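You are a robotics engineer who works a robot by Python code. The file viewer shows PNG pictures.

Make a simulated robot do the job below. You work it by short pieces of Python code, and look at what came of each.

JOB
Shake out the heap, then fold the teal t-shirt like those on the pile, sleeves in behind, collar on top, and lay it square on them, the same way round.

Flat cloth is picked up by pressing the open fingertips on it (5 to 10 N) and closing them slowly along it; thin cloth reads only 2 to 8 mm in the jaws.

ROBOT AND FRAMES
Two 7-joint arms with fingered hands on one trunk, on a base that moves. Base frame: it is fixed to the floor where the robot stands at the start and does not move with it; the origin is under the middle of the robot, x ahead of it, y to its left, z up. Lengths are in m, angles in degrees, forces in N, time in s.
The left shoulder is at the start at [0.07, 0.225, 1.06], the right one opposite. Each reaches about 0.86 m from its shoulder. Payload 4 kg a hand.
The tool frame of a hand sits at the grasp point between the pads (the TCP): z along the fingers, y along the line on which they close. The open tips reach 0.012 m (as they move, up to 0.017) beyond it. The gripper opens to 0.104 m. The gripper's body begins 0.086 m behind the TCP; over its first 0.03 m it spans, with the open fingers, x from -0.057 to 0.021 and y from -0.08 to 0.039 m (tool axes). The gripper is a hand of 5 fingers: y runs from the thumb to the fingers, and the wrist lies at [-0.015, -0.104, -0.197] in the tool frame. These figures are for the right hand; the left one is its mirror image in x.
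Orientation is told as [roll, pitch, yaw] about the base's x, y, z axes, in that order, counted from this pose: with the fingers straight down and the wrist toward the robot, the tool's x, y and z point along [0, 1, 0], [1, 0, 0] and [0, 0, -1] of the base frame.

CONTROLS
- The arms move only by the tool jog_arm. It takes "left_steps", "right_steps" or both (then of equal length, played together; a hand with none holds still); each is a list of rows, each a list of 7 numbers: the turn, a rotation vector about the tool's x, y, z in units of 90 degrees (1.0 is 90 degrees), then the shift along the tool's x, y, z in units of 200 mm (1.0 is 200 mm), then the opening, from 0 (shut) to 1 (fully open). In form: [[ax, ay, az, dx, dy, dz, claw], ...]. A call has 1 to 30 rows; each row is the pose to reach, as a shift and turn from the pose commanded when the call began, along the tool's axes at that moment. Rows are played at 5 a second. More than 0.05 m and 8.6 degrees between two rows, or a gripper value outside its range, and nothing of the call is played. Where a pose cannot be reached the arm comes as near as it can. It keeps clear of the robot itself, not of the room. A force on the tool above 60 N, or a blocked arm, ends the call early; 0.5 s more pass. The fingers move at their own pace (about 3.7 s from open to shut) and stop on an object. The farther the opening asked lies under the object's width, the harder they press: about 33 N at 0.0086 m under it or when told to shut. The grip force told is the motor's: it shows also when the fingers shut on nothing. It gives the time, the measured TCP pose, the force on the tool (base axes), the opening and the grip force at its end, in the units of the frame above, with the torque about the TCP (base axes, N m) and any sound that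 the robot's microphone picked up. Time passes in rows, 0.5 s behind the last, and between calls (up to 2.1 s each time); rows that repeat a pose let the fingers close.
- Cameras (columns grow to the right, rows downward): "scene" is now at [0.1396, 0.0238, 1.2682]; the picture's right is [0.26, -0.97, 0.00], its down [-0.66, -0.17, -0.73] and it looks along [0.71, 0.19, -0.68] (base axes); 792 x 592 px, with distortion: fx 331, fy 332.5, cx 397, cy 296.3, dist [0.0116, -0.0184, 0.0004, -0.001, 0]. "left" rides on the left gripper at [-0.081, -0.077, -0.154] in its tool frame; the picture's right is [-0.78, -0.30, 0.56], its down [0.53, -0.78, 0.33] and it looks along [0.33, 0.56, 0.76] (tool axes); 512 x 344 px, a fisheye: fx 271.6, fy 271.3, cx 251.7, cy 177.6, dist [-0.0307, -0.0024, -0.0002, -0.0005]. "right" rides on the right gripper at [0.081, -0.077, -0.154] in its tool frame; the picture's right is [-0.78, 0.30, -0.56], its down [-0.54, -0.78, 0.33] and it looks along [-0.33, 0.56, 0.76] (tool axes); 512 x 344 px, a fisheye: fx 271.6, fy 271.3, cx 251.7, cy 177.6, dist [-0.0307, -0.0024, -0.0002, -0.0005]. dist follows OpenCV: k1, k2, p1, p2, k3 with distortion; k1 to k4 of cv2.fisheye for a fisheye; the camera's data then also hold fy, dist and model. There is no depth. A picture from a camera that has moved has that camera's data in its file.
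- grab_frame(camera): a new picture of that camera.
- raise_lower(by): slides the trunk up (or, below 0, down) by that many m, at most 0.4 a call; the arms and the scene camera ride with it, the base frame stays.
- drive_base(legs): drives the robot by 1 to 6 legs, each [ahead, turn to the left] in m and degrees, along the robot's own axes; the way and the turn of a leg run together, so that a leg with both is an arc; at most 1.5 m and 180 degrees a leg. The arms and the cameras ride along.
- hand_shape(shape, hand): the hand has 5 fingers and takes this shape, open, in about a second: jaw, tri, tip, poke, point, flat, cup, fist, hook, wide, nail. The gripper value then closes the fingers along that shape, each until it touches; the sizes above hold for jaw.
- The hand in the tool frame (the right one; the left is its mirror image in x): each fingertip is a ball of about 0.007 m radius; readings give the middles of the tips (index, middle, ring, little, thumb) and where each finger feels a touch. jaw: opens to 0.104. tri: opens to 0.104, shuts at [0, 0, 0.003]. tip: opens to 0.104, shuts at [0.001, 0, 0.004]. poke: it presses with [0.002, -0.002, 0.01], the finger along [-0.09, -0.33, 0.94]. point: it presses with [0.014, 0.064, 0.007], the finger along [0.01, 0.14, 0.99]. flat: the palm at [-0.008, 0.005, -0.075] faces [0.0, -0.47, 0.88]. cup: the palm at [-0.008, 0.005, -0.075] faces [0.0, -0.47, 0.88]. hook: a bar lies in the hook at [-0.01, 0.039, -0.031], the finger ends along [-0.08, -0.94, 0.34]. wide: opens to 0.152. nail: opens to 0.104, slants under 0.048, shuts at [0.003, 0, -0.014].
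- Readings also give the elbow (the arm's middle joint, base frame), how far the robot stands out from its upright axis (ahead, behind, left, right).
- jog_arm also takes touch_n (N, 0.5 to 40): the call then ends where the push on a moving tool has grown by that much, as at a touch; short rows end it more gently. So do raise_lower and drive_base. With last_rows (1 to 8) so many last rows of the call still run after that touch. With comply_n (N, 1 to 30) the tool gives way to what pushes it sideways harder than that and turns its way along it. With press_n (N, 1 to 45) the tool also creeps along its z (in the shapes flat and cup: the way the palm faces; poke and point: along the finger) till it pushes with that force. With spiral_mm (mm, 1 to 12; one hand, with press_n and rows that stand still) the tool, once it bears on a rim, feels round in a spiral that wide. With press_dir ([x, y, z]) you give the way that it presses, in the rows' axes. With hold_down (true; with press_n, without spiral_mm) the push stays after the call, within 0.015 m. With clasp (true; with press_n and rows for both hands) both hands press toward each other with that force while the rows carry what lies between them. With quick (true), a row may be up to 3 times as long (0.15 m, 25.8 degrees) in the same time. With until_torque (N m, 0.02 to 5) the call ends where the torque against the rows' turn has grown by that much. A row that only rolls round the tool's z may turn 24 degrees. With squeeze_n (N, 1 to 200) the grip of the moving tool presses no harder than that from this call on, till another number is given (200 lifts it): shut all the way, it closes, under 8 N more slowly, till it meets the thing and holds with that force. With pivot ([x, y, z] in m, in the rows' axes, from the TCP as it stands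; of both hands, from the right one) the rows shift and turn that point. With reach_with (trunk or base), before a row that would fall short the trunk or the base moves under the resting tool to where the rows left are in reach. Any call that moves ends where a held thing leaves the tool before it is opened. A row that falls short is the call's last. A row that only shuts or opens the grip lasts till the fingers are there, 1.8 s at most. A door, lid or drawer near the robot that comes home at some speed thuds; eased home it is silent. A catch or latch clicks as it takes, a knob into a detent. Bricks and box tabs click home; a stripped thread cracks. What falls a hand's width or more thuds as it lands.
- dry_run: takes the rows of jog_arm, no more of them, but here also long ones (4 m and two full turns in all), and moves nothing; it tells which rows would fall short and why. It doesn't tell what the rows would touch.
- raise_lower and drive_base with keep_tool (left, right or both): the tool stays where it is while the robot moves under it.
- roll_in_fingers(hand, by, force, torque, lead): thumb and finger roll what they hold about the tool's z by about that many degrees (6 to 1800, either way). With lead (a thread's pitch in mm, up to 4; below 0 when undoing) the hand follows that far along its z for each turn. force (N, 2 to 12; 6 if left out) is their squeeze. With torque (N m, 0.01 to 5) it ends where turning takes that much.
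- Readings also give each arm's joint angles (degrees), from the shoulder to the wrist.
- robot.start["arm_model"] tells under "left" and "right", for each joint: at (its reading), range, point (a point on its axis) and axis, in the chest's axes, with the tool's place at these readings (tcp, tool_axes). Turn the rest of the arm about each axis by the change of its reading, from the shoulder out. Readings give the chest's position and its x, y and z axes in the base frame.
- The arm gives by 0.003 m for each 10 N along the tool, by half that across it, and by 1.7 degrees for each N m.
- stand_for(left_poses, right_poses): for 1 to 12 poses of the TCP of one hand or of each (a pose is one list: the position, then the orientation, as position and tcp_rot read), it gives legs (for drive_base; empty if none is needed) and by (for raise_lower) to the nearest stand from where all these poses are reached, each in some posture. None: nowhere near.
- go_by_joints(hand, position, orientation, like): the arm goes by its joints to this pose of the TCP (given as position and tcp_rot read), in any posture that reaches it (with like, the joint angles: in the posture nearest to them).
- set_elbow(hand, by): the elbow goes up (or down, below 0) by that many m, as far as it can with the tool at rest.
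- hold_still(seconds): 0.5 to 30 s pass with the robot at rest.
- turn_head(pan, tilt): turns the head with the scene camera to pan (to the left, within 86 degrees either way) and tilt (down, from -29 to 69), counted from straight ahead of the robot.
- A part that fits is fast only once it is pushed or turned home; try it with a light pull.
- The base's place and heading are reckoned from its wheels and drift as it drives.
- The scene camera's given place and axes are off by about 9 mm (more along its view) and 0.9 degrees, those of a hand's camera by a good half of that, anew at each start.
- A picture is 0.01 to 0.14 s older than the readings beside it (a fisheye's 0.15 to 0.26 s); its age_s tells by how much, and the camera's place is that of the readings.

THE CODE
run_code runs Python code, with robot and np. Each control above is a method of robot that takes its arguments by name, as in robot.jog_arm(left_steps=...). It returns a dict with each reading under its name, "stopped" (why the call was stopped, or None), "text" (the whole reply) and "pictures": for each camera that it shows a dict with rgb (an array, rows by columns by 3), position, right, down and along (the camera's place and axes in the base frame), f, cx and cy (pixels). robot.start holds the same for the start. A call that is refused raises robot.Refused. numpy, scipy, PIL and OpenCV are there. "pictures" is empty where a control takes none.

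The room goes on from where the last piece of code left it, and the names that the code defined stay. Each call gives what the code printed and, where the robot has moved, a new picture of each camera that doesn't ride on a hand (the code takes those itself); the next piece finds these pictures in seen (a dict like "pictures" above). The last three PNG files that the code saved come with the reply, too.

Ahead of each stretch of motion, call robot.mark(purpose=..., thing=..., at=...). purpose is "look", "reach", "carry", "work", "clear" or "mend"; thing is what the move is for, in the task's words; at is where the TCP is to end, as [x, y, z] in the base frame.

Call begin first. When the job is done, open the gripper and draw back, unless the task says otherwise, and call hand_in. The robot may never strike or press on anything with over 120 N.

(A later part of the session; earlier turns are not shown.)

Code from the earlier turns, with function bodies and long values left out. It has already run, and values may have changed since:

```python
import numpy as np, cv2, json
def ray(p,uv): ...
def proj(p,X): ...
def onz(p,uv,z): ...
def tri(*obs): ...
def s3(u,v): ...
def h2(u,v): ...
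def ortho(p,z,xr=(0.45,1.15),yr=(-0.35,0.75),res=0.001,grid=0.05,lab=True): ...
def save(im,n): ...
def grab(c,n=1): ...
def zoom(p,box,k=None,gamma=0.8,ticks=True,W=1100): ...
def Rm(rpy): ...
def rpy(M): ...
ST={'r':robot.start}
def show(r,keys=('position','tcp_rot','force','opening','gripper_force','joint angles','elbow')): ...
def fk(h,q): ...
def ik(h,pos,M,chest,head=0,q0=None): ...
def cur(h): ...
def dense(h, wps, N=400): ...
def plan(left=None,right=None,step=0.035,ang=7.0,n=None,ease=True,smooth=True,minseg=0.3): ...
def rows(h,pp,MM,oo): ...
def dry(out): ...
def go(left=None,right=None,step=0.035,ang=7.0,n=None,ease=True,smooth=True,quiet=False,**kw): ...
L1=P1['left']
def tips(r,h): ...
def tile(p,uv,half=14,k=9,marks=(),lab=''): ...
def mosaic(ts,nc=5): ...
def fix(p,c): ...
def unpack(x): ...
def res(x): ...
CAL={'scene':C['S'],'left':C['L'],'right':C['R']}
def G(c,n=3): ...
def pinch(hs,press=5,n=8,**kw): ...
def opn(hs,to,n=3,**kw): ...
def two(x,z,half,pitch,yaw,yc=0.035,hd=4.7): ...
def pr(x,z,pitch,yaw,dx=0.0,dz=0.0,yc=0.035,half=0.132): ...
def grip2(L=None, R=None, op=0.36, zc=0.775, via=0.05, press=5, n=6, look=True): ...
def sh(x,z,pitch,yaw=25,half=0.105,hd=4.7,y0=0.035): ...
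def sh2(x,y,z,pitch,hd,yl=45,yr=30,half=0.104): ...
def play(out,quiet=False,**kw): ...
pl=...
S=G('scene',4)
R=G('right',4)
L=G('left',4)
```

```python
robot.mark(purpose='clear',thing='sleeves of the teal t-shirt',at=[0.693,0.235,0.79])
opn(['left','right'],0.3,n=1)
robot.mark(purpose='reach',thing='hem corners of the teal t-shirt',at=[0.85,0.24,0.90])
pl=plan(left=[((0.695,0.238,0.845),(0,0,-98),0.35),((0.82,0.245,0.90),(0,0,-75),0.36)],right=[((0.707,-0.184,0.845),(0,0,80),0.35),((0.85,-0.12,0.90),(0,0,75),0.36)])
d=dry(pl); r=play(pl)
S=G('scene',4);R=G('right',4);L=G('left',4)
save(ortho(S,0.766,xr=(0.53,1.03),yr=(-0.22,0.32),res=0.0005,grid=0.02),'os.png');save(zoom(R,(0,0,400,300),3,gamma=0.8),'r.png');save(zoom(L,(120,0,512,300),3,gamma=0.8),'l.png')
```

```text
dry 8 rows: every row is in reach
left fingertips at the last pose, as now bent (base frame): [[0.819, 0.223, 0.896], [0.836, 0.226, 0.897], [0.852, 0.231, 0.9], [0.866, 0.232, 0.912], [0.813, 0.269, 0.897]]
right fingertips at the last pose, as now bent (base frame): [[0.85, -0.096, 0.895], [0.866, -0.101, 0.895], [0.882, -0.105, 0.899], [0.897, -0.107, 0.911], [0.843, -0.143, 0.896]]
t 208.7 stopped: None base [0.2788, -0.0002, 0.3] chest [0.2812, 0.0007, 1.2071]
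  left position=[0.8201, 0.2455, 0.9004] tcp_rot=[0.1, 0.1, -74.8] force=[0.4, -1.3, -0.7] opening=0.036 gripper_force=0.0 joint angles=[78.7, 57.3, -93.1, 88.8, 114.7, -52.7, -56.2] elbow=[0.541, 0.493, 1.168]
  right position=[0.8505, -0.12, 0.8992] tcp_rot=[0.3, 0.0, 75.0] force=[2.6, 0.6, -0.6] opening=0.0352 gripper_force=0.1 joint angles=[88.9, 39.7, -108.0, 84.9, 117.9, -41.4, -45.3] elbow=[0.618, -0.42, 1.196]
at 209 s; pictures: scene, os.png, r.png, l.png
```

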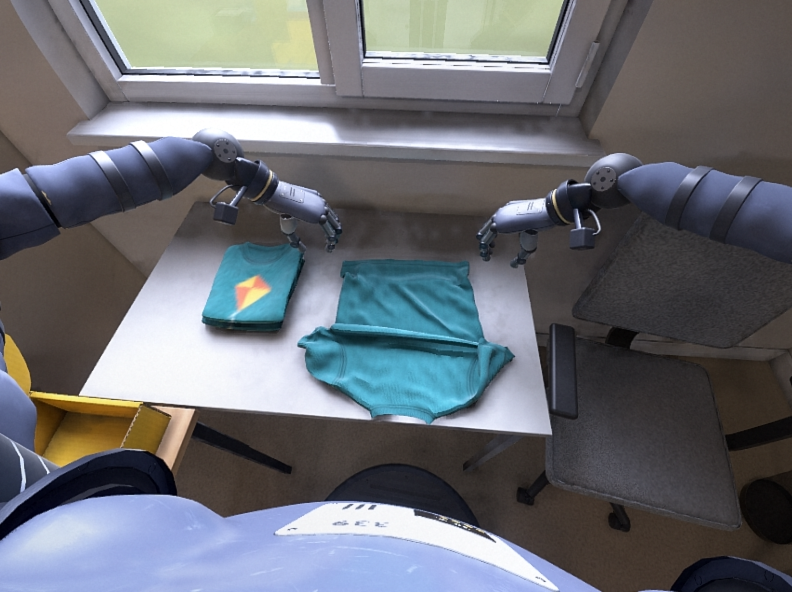

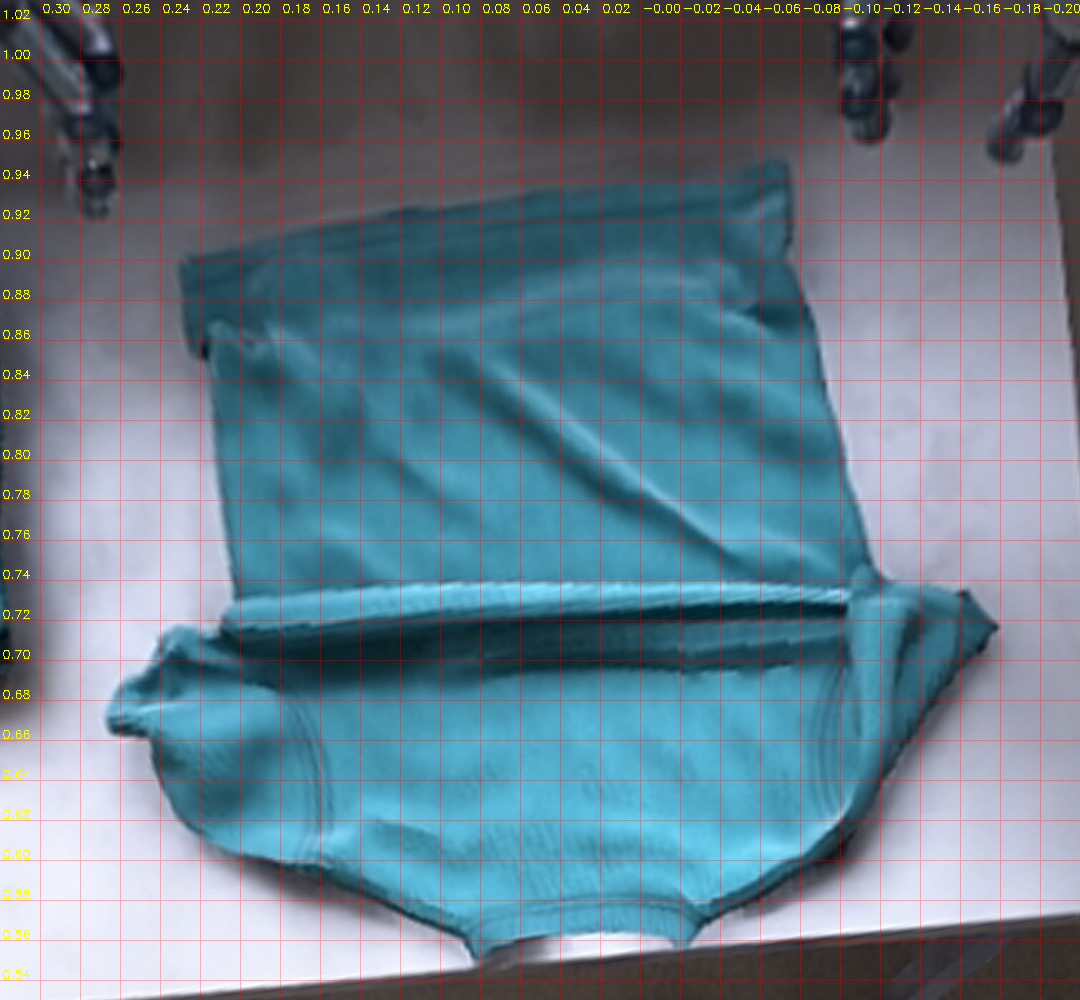

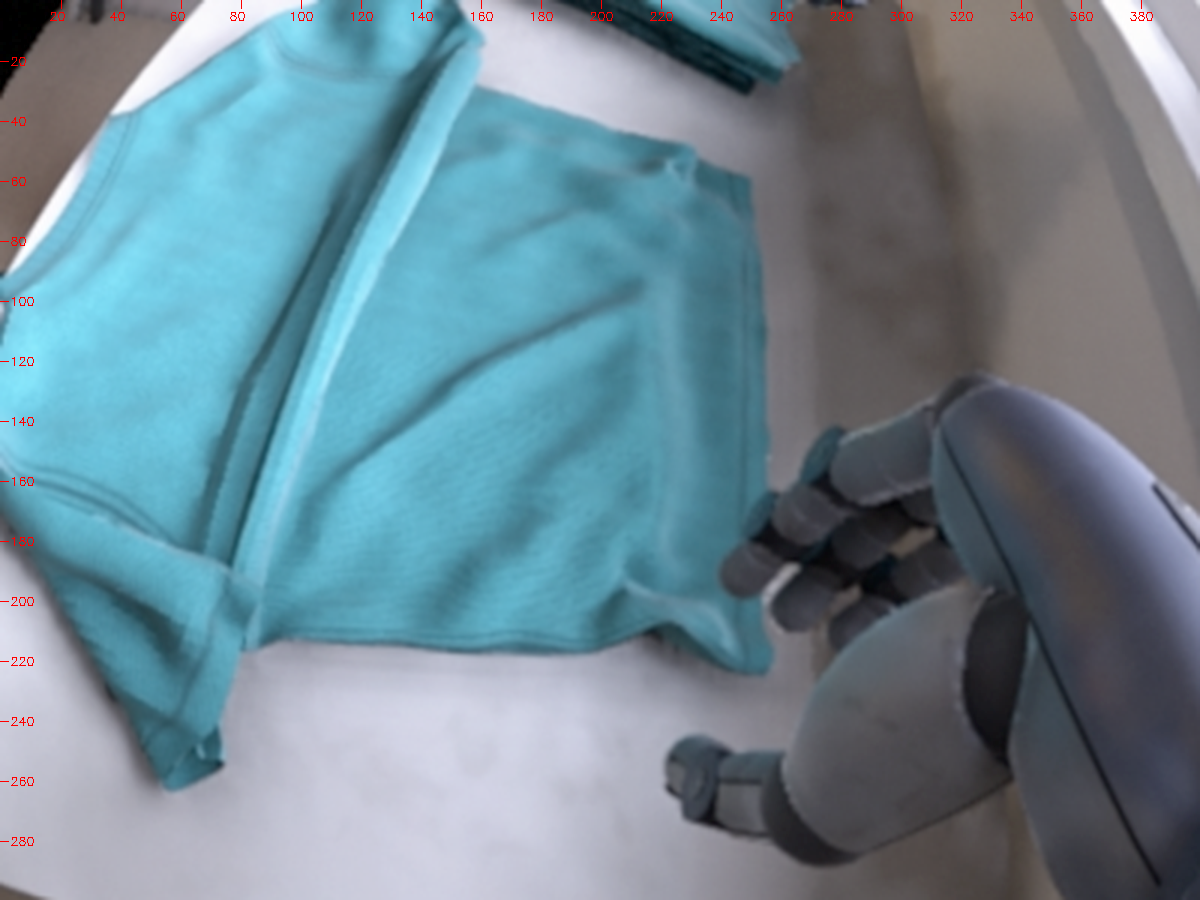

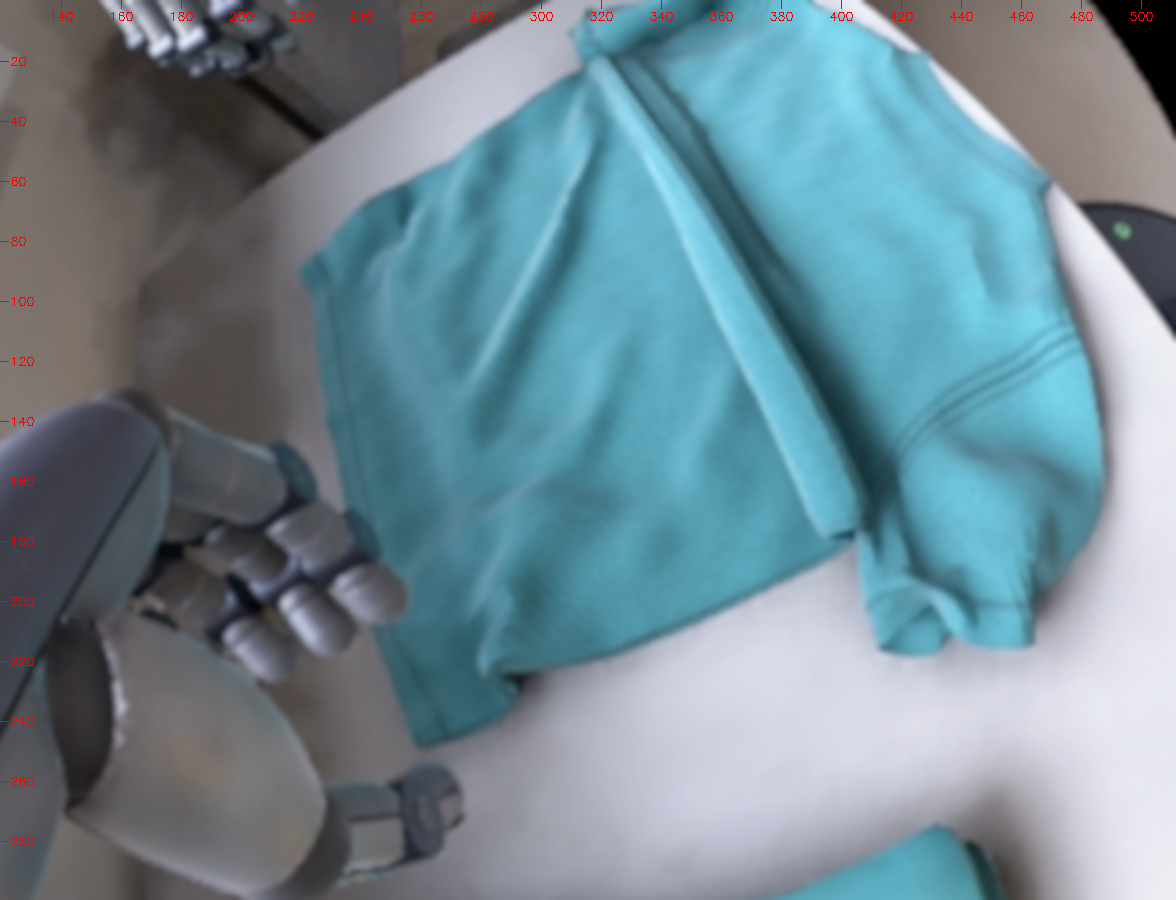

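```python
print('hem L',tri((L,(260,248.5)),(R,(250,58.5))),'hem R',tri((L,(220,89)),(R,(256,224))))
d=dry(plan(left=[((0.882,0.225,0.775),(0,0,-72),0.35),((0.94,0.235,0.80),(0,0,-65),0)],right=[((0.925,-0.07,0.775),(0,0,78),0.35),((0.972,-0.068,0.80),(0,-5,62),0)]))
```

```text
hem L (array([0.8944, 0.228 , 0.7722]), array([0.0008, 0.0008])) hem R (array([ 0.942 , -0.0722,  0.7736]), array([0.0019, 0.0019]))
dry 9 rows: every row is in reach
left fingertips at the last pose, as now bent (base frame): [[0.944, 0.21, 0.795], [0.96, 0.217, 0.795], [0.976, 0.223, 0.799], [0.989, 0.227, 0.811], [0.928, 0.259, 0.796]]
right fingertips at the last pose, as now bent (base frame): [[0.979, -0.042, 0.799], [0.993, -0.051, 0.799], [1.009, -0.059, 0.803], [1.021, -0.064, 0.815], [0.959, -0.092, 0.795]]
at 209 s; pictures: scene
```

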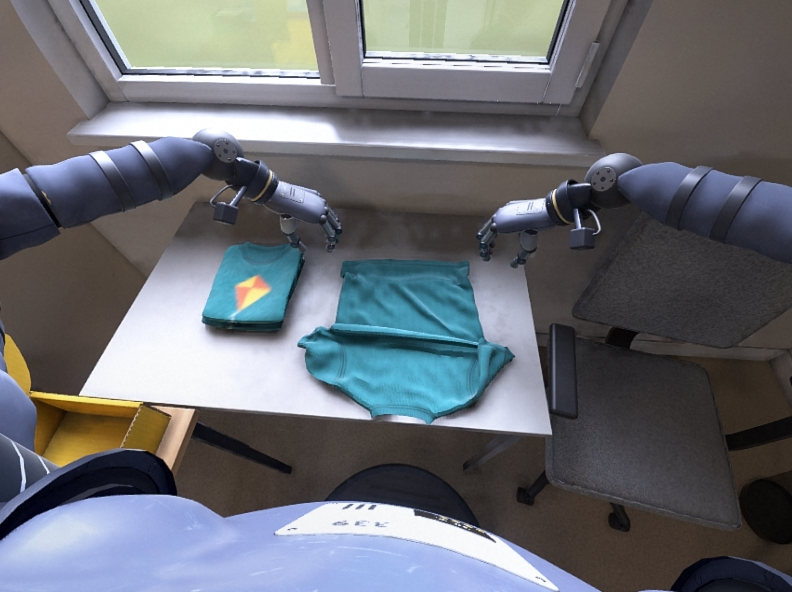

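```python
robot.mark(purpose='reach',thing='hem corners of the teal t-shirt',at=[0.877,0.223,0.775])
r=grip2((0.877,0.223,-75),(0.922,-0.068,80),op=0.37,via=0.05)
robot.mark(purpose='work',thing='teal t-shirt: draw the body flat by the hem',at=[0.945,0.222,0.795])
r=pinch(['left','right'],5,n=6)
R=G('right',2);L=G('left',2)
save(np.hstack([zoom(L,(160,120,360,310),3,gamma=0.6),zoom(R,(150,120,350,310),3,gamma=0.6)]),'b.png')
pl=plan(left=[((0.895,0.223,0.805),(0,0,-73),0),((0.945,0.222,0.795),(0,0,-68),0)],right=[((0.935,-0.069,0.805),(0,0,75),0),((0.972,-0.071,0.795),(0,-3,64),0)],step=0.012,ang=4)
r=play(pl)
S=G('scene',4)
save(ortho(S,0.766,xr=(0.53,1.03),yr=(-0.22,0.32),res=0.0005,grid=0.02),'os.png')
```

```text
left [0.8771, 0.2223, 0.7737] [-0.4, -1.9, 5.2]
right [0.9215, -0.0677, 0.7733] [2.2, 0.3, 4.6]
t 218.0 stopped: None base [0.2787, -0.0002, 0.3] chest [0.2797, 0.0007, 1.2071]
  left position=[0.877, 0.2223, 0.7733] tcp_rot=[0.1, -0.1, -74.8] force=[-0.4, -1.2, 5.3] opening=0.0048 gripper_force=32.8 joint angles=[64.9, 38.8, -89.3, 59.6, 119.1, -49.5, -73.5] elbow=[0.594, 0.418, 1.093]
  right position=[0.9213, -0.0673, 0.7727] tcp_rot=[-0.3, -0.1, 79.8] force=[0.3, 1.9, 5.9] opening=0.004 gripper_force=32.7 joint angles=[70.0, 14.3, -98.6, 39.4, 126.8, -49.0, -74.4] elbow=[0.656, -0.285, 1.093]
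t 220.5 stopped: None base [0.2787, -0.0002, 0.3] chest [0.2815, 0.0008, 1.2071]
  left position=[0.9452, 0.2226, 0.7911] tcp_rot=[-0.3, 0.1, -68.2] force=[-1.3, -1.4, -0.4] opening=0.002 gripper_force=33.4 joint angles=[67.4, 27.3, -84.7, 37.7, 119.6, -55.7, -75.0] elbow=[0.63, 0.36, 1.092]
  right position=[0.9726, -0.0717, 0.7924] tcp_rot=[0.2, -2.8, 64.3] force=[2.6, 2.1, 0.2] opening=0.0022 gripper_force=33.0 joint angles=[70.5, 11.1, -95.3, 30.9, 126.1, -44.7, -65.0] elbow=[0.66, -0.267, 1.096]
at 221 s; pictures: scene, b.png, os.png
```

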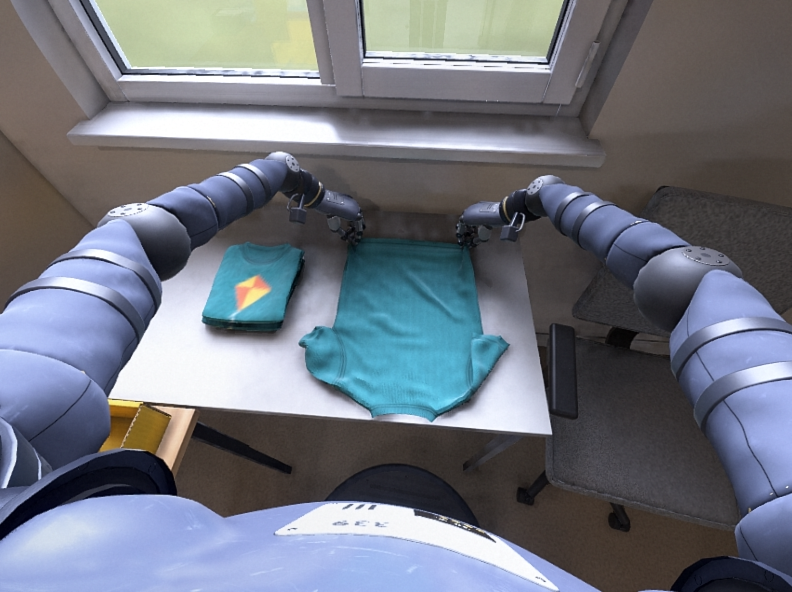

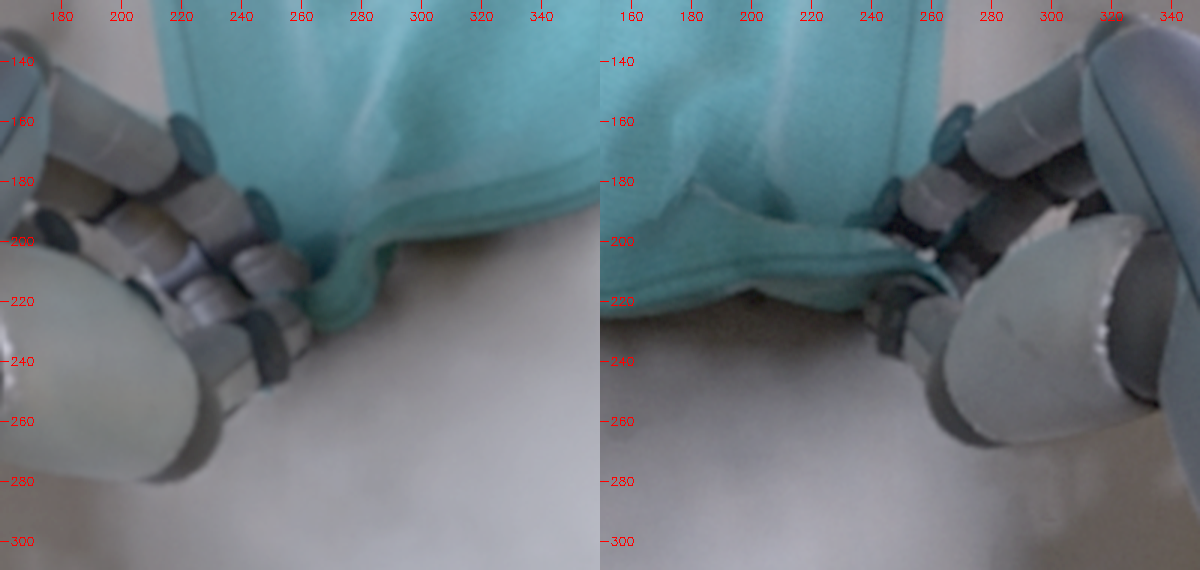

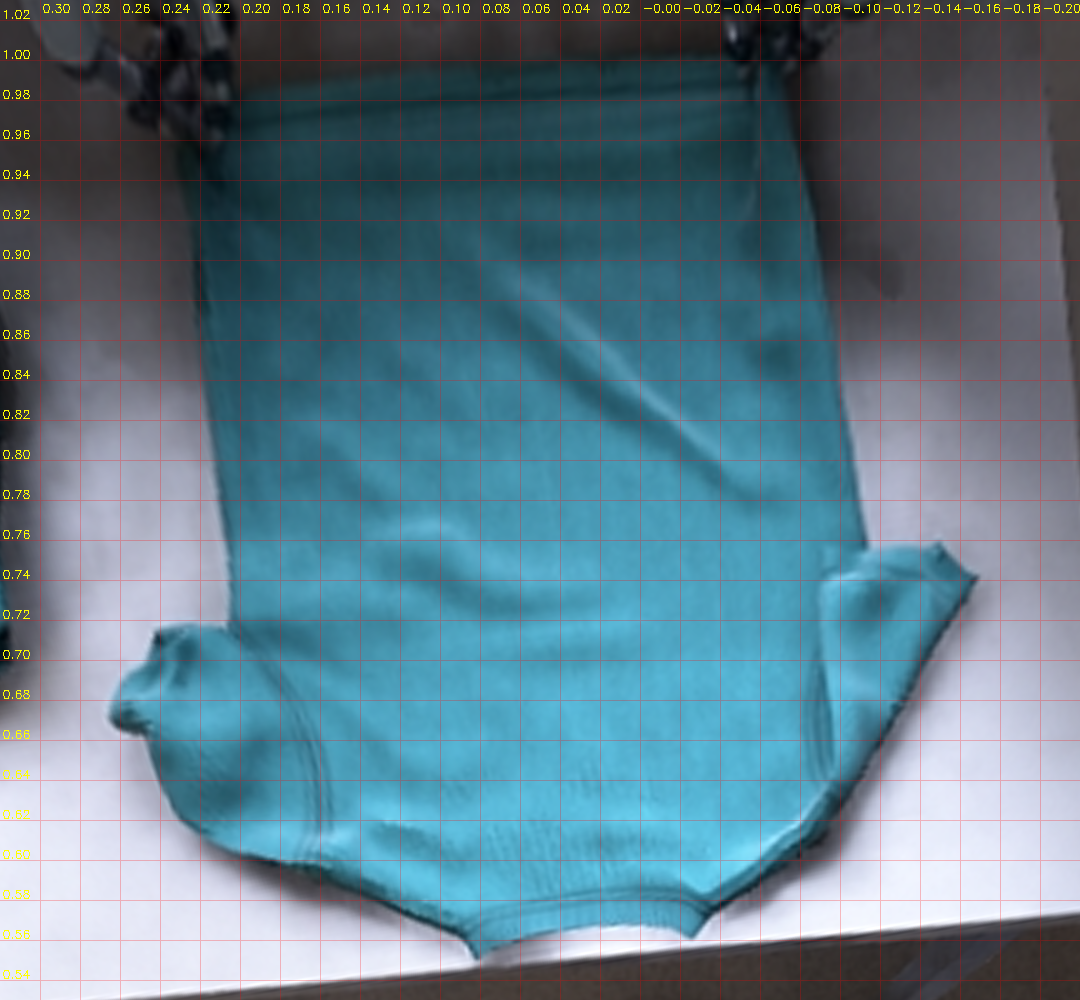

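```python
show(ST['r'])
S=G('scene',6)
save(ortho(S,0.797,xr=(0.64,0.96),yr=(0.24,0.56),res=0.0004,grid=0.02),'op.png')
L1f=fix(L1,CAL['left'])
save(ortho(L1f,0.797,xr=(0.64,0.96),yr=(0.24,0.56),res=0.0004,grid=0.02),'op2.png')
save(np.hstack([zoom(S,(285,315,355,395),8,gamma=0.8),zoom(S,(450,320,520,400),8,gamma=0.8)]),'s.png')
```

```text
t 220.5 stopped: None base [0.2787, -0.0002, 0.3] chest [0.2815, 0.0008, 1.2071]
  left position=[0.9452, 0.2226, 0.7911] tcp_rot=[-0.3, 0.1, -68.2] force=[-1.3, -1.4, -0.4] opening=0.002 gripper_force=33.4 joint angles=[67.4, 27.3, -84.7, 37.7, 119.6, -55.7, -75.0] elbow=[0.63, 0.36, 1.092]
  right position=[0.9726, -0.0717, 0.7924] tcp_rot=[0.2, -2.8, 64.3] force=[2.6, 2.1, 0.2] opening=0.0022 gripper_force=33.0 joint angles=[70.5, 11.1, -95.3, 30.9, 126.1, -44.7, -65.0] elbow=[0.66, -0.267, 1.096]
at 221 s; pictures: op.png, op2.png, s.png
```

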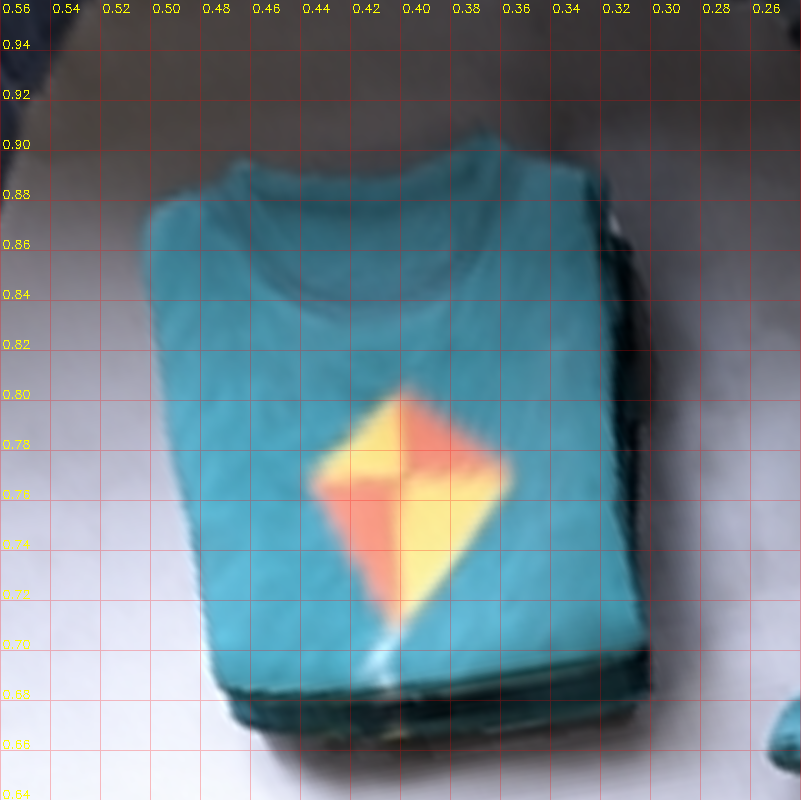

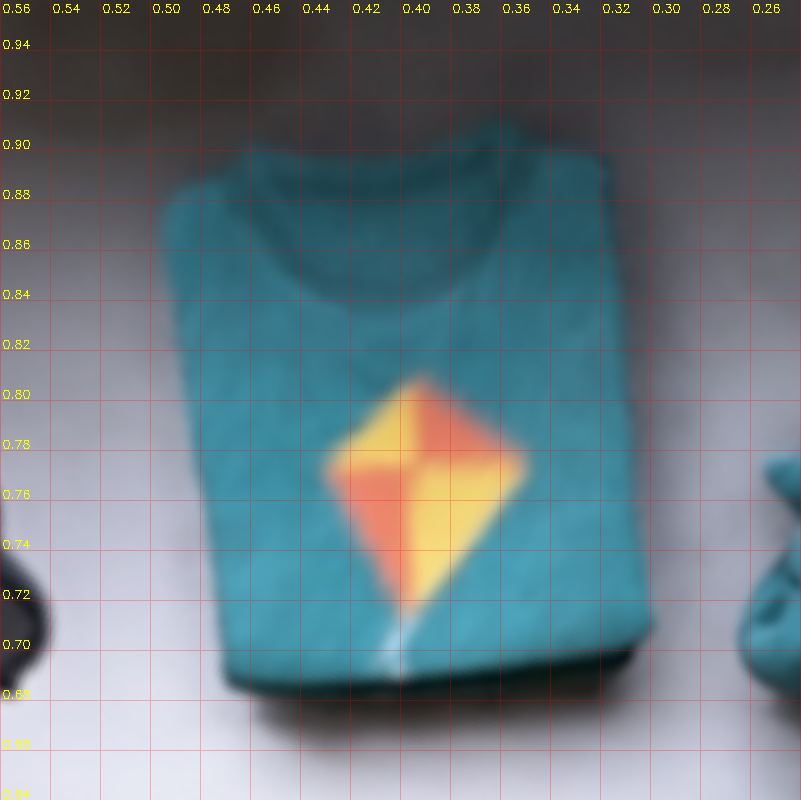

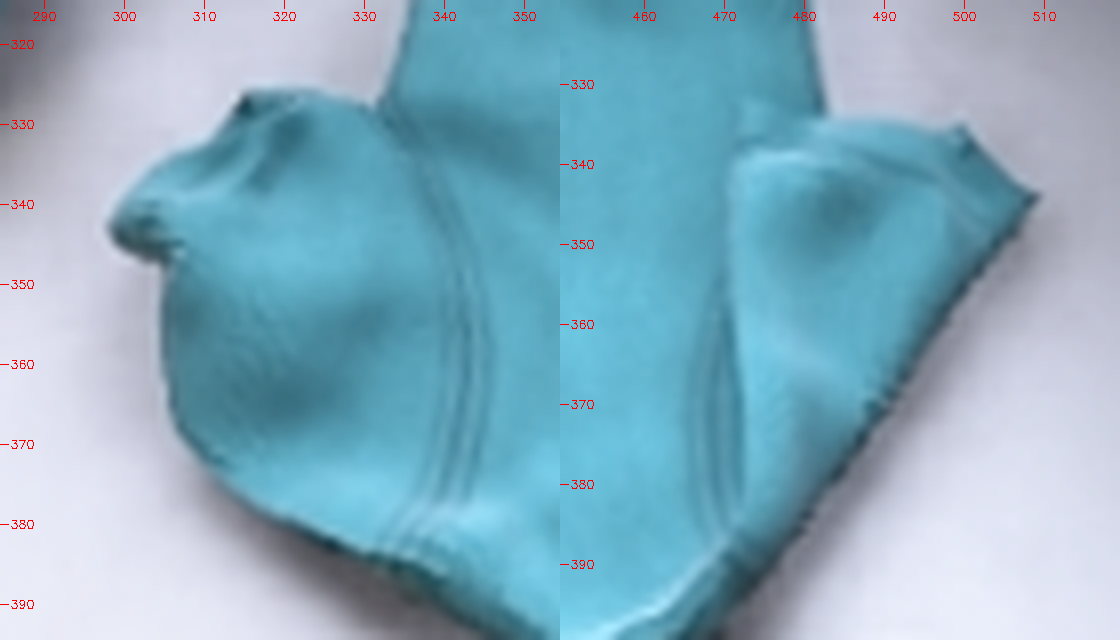

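```python
robot.mark(purpose='clear',thing='right hem corner of the teal t-shirt',at=[0.972,-0.072,0.792])
opn(['right'],0.3,n=1)
robot.mark(purpose='reach',thing='left sleeve of the teal t-shirt',at=[0.672,0.245,0.85])
pl=plan(right=[((0.965,-0.072,0.845),(0,-3,64),0.32),((0.83,0.06,0.885),(0,0,72),0.32),((0.672,0.243,0.85),(0,0,82),0.32)])
d=dry(pl)
if 'every row' in d['text']:
    r=play(pl)
    R=G('right',4); S=G('scene',3)
    save(zoom(R,(130,90,400,330),4,gamma=0.8),'r.png')
    save(ortho(R,0.772,xr=(0.57,0.78),yr=(0.13,0.34),res=0.00025,grid=0.02),'or.png')
```

```text
dry 18 rows: every row is in reach
right fingertips at the last pose, as now bent (base frame): [[0.669, 0.268, 0.845], [0.686, 0.265, 0.846], [0.703, 0.263, 0.85], [0.717, 0.263, 0.862], [0.669, 0.22, 0.846]]
t 225.8 stopped: None base [0.2787, -0.0002, 0.3] chest [0.2814, 0.0011, 1.2063]
  left position=[0.9452, 0.2229, 0.7907] tcp_rot=[-0.2, 0.1, -68.2] force=[-0.2, -0.5, 1.2] opening=0.002 gripper_force=32.8 joint angles=[67.4, 27.3, -84.8, 37.8, 119.6, -55.6, -75.0] elbow=[0.63, 0.36, 1.092]
  right position=[0.672, 0.2445, 0.8494] tcp_rot=[-0.1, 0.0, 81.8] force=[2.3, 0.5, -0.3] opening=0.0342 gripper_force=0.1 joint angles=[76.6, -7.4, -104.4, 82.1, 67.7, -39.9, 16.7] elbow=[0.666, -0.162, 1.126]
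at 226 s; pictures: scene, r.png, or.png
```

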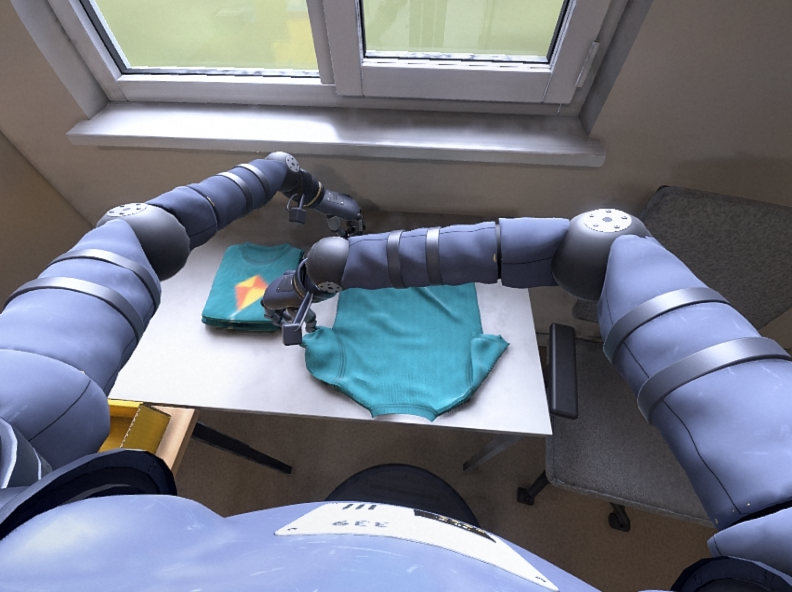

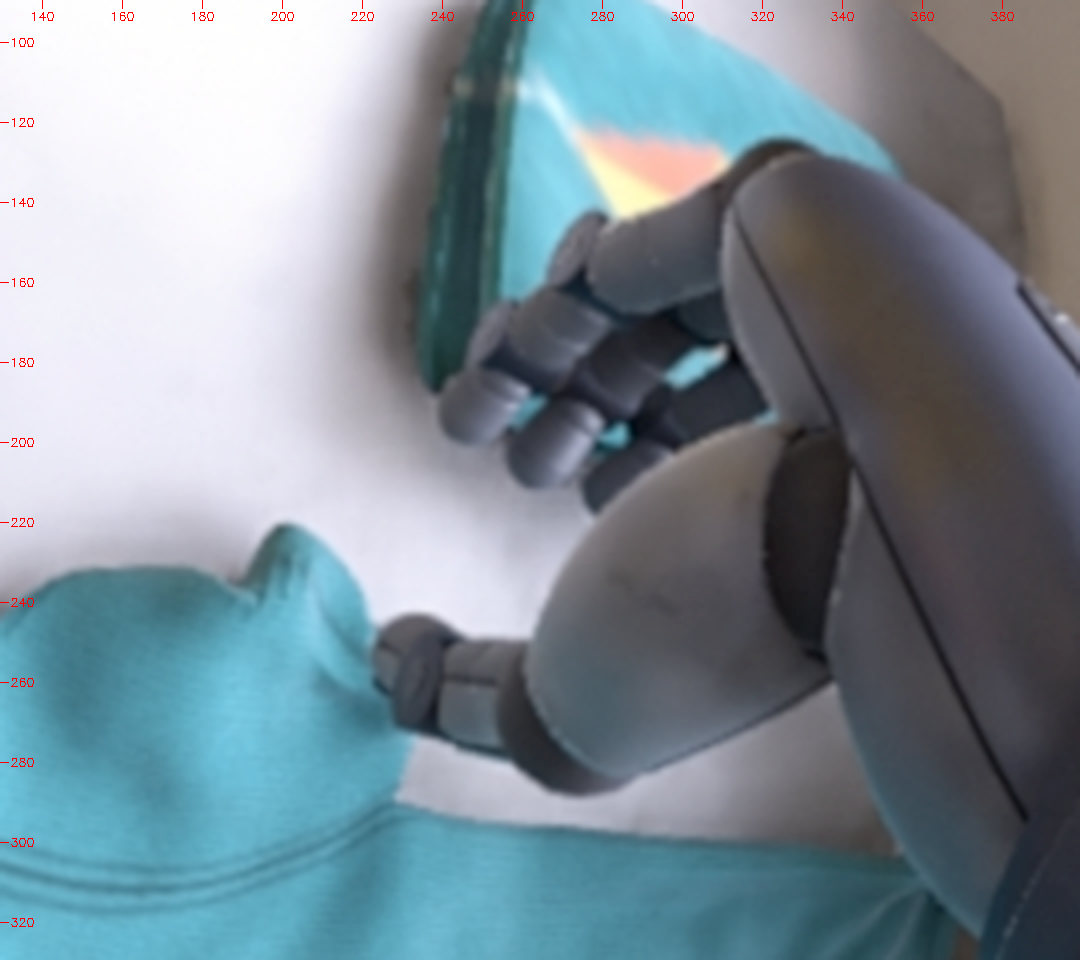

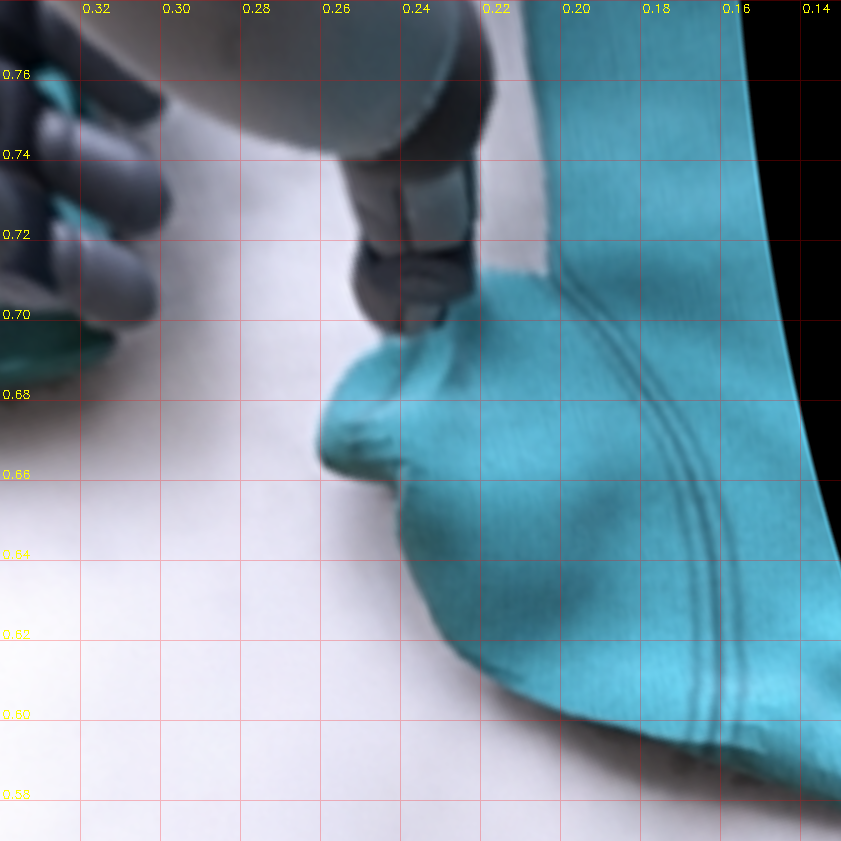

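```python
robot.mark(purpose='reach',thing='left sleeve of the teal t-shirt',at=[0.645,0.237,0.775])
r=grip2(None,(0.645,0.237,88),op=0.36,via=0.04)
robot.mark(purpose='work',thing='left side and sleeve of the teal t-shirt: fold in',at=[0.67,0.015,0.795])
r=pinch(['right'],5,n=6)
R=G('right',2); save(zoom(R,(150,120,350,310),4,gamma=0.8),'b.png')
O=np.array([0.556,0.0275]); HD=6.7
def uv2(u,v,z):
    c,s=np.cos(np.radians(HD)),np.sin(np.radians(HD)); return np.array([O[0]+u*c-v*s,O[1]+u*s+v*c,z])
def touv(p):
    c,s=np.cos(np.radians(HD)),np.sin(np.radians(HD)); d=np.array(p[:2])-O; return d[0]*c+d[1]*s,-d[0]*s+d[1]*c
def arc(h,u1,v1,z1,peak,o1,K=8):
    p,M=cur(h); u0,v0=touv(p); o0=rpy(M); W=[]
    for i in range(1,K+1):
        t=i/K; s=0.5-0.5*np.cos(np.pi*t)
        z=p[2]+(z1-p[2])*s+(peak-(p[2]+z1)/2)*np.sin(np.pi*t)
        W.append((uv2(u0+(u1-u0)*s,v0+(v1-v0)*s,z),tuple(o0+(np.array(o1)-o0)*t),0))
    print(h,'from',round(u0,3),round(v0,3),'to',W[-1][0].round(3))
    return W
plF=plan(left=arc('left',0.409,0.034,0.789,0.822,(0,10,-68)),right=arc('right',0.112,-0.024,0.795,0.868,(0,-22,92)),step=0.018,ang=4)
d=dry(plF)
```

```text
right [0.6448, 0.2379, 0.7732] [2.2, 1.2, 1.4]
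t 231.2 stopped: None base [0.2788, -0.0002, 0.3] chest [0.2814, 0.0005, 1.2067]
  left position=[0.9453, 0.2224, 0.7909] tcp_rot=[-0.2, 0.1, -68.2] force=[0.6, -1.1, -0.4] opening=0.002 gripper_force=32.9 joint angles=[67.4, 27.3, -84.8, 37.7, 119.6, -55.6, -75.1] elbow=[0.63, 0.36, 1.092]
  right position=[0.6446, 0.2382, 0.7715] tcp_rot=[0.1, -0.3, 88.3] force=[0.0, -0.3, 4.9] opening=0.006 gripper_force=32.8 joint angles=[55.2, -5.6, -93.9, 76.9, 58.0, -45.4, -3.1] elbow=[0.619, -0.172, 1.019]
  right_touch [[0.007, 0.0136, 0.0117], None, None, None, None]
left from 0.409 0.148 to [0.958 0.109 0.789]
right from 0.113 0.199 to [0.67  0.017 0.795]
dry 22 rows: every row is in reach
left fingertips at the last pose, as now bent (base frame): [[0.955, 0.095, 0.781], [0.969, 0.107, 0.785], [0.985, 0.117, 0.788], [1.001, 0.118, 0.8], [0.956, 0.108, 0.79]]
right fingertips at the last pose, as now bent (base frame): [[0.661, 0.028, 0.792], [0.68, 0.024, 0.792], [0.697, 0.02, 0.794], [0.711, 0.018, 0.806], [0.667, 0.017, 0.795]]
at 232 s; pictures: scene, b.png
```

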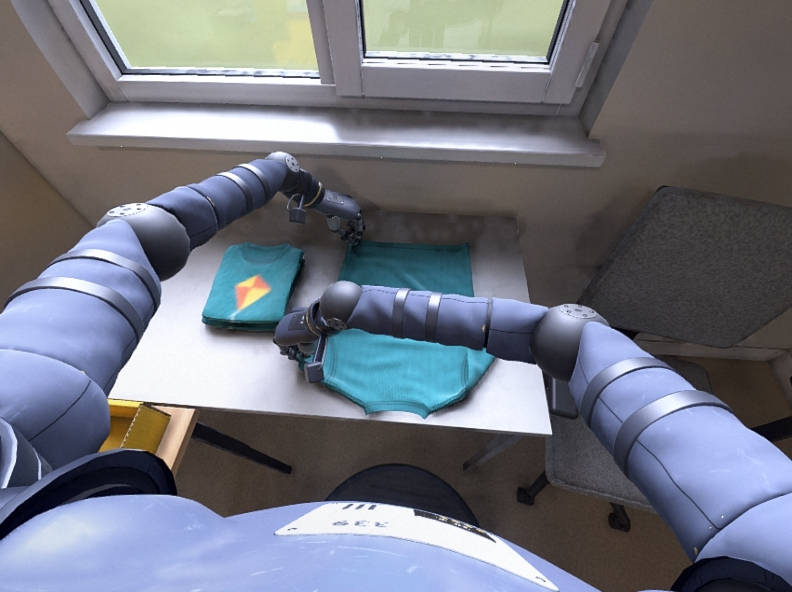

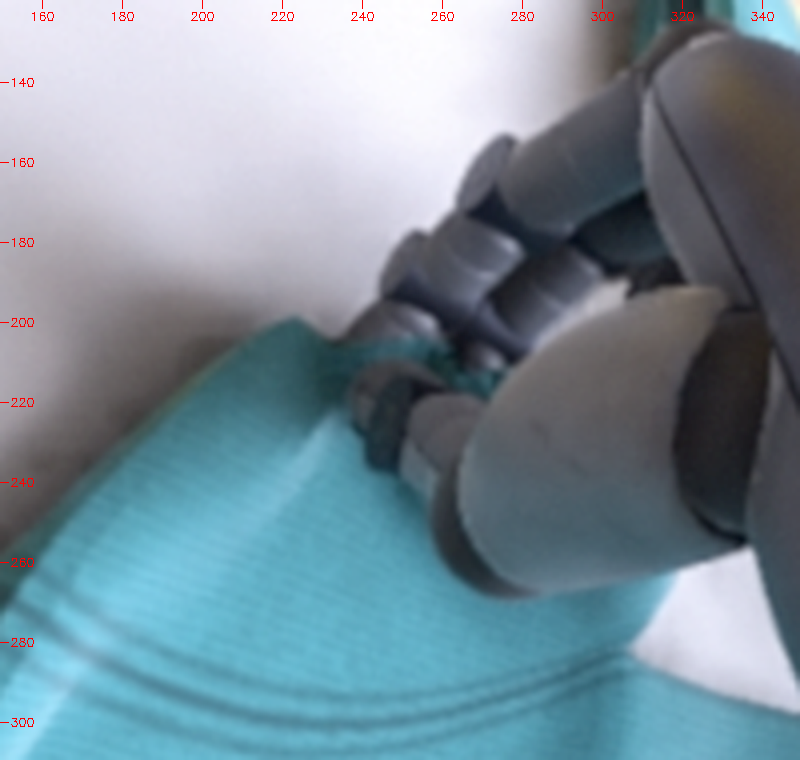

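```python
S=G('scene',3)
a=onz(S,(366,413.5),0.766);b=onz(S,(424.5,418.5),0.766);print(a,b)
O=((a+b)/2)[:2]; HD=np.degrees(np.arctan2(0.0755-O[1],0.959-O[0])); print(O,HD)
uL,vL=touv(cur('left')[0]); uR,vR=touv(cur('right')[0]); print(uL,vL,uR,vR)
plF=plan(left=arc('left',uL,0.034,0.789,0.822,(0,10,-68)),right=arc('right',uR,0.179-vR-0.002,0.795,0.862,(0,-22,92)),step=0.018,ang=4)
r=play(plF)
S=G('scene',4);R=G('right',4);L=G('left',4)
save(ortho(S,0.77,xr=(0.53,1.03),yr=(-0.22,0.32),res=0.0005,grid=0.02),'os.png');save(zoom(R,(80,0,460,300),3,gamma=0.8),'r.png');save(zoom(L,(140,0,512,344),3,gamma=0.7),'l.png')
```

```text
[0.55495981 0.09400584 0.766     ] [ 0.56426937 -0.01354938  0.766     ]
[0.55961459 0.04022823] 5.046989544954442
0.40021621108570843 0.14753567795723463 0.10207202854634442 0.18972781487792695
left from 0.4 0.148 to [0.955 0.109 0.789]
right from 0.102 0.19 to [0.662 0.037 0.795]
t 238.6 stopped: None base [0.2787, -0.0002, 0.3] chest [0.2812, 0.0007, 1.2073]
  left position=[0.9555, 0.1097, 0.789] tcp_rot=[0.0, 10.0, -68.1] force=[-0.4, -1.2, -1.1] opening=0.002 gripper_force=32.6 joint angles=[71.6, 9.6, -93.0, 29.0, 110.5, -54.8, -59.0] elbow=[0.662, 0.262, 1.103]
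  right position=[0.6617, 0.0352, 0.7925] tcp_rot=[0.0, -21.7, 91.5] force=[-0.7, -0.4, -0.7] opening=0.0006 gripper_force=32.7 joint angles=[47.2, 36.9, -85.4, 101.7, 97.9, -28.0, -55.3] elbow=[0.556, -0.406, 1.021]
at 241 s; pictures: scene, os.png, r.png, l.png
```

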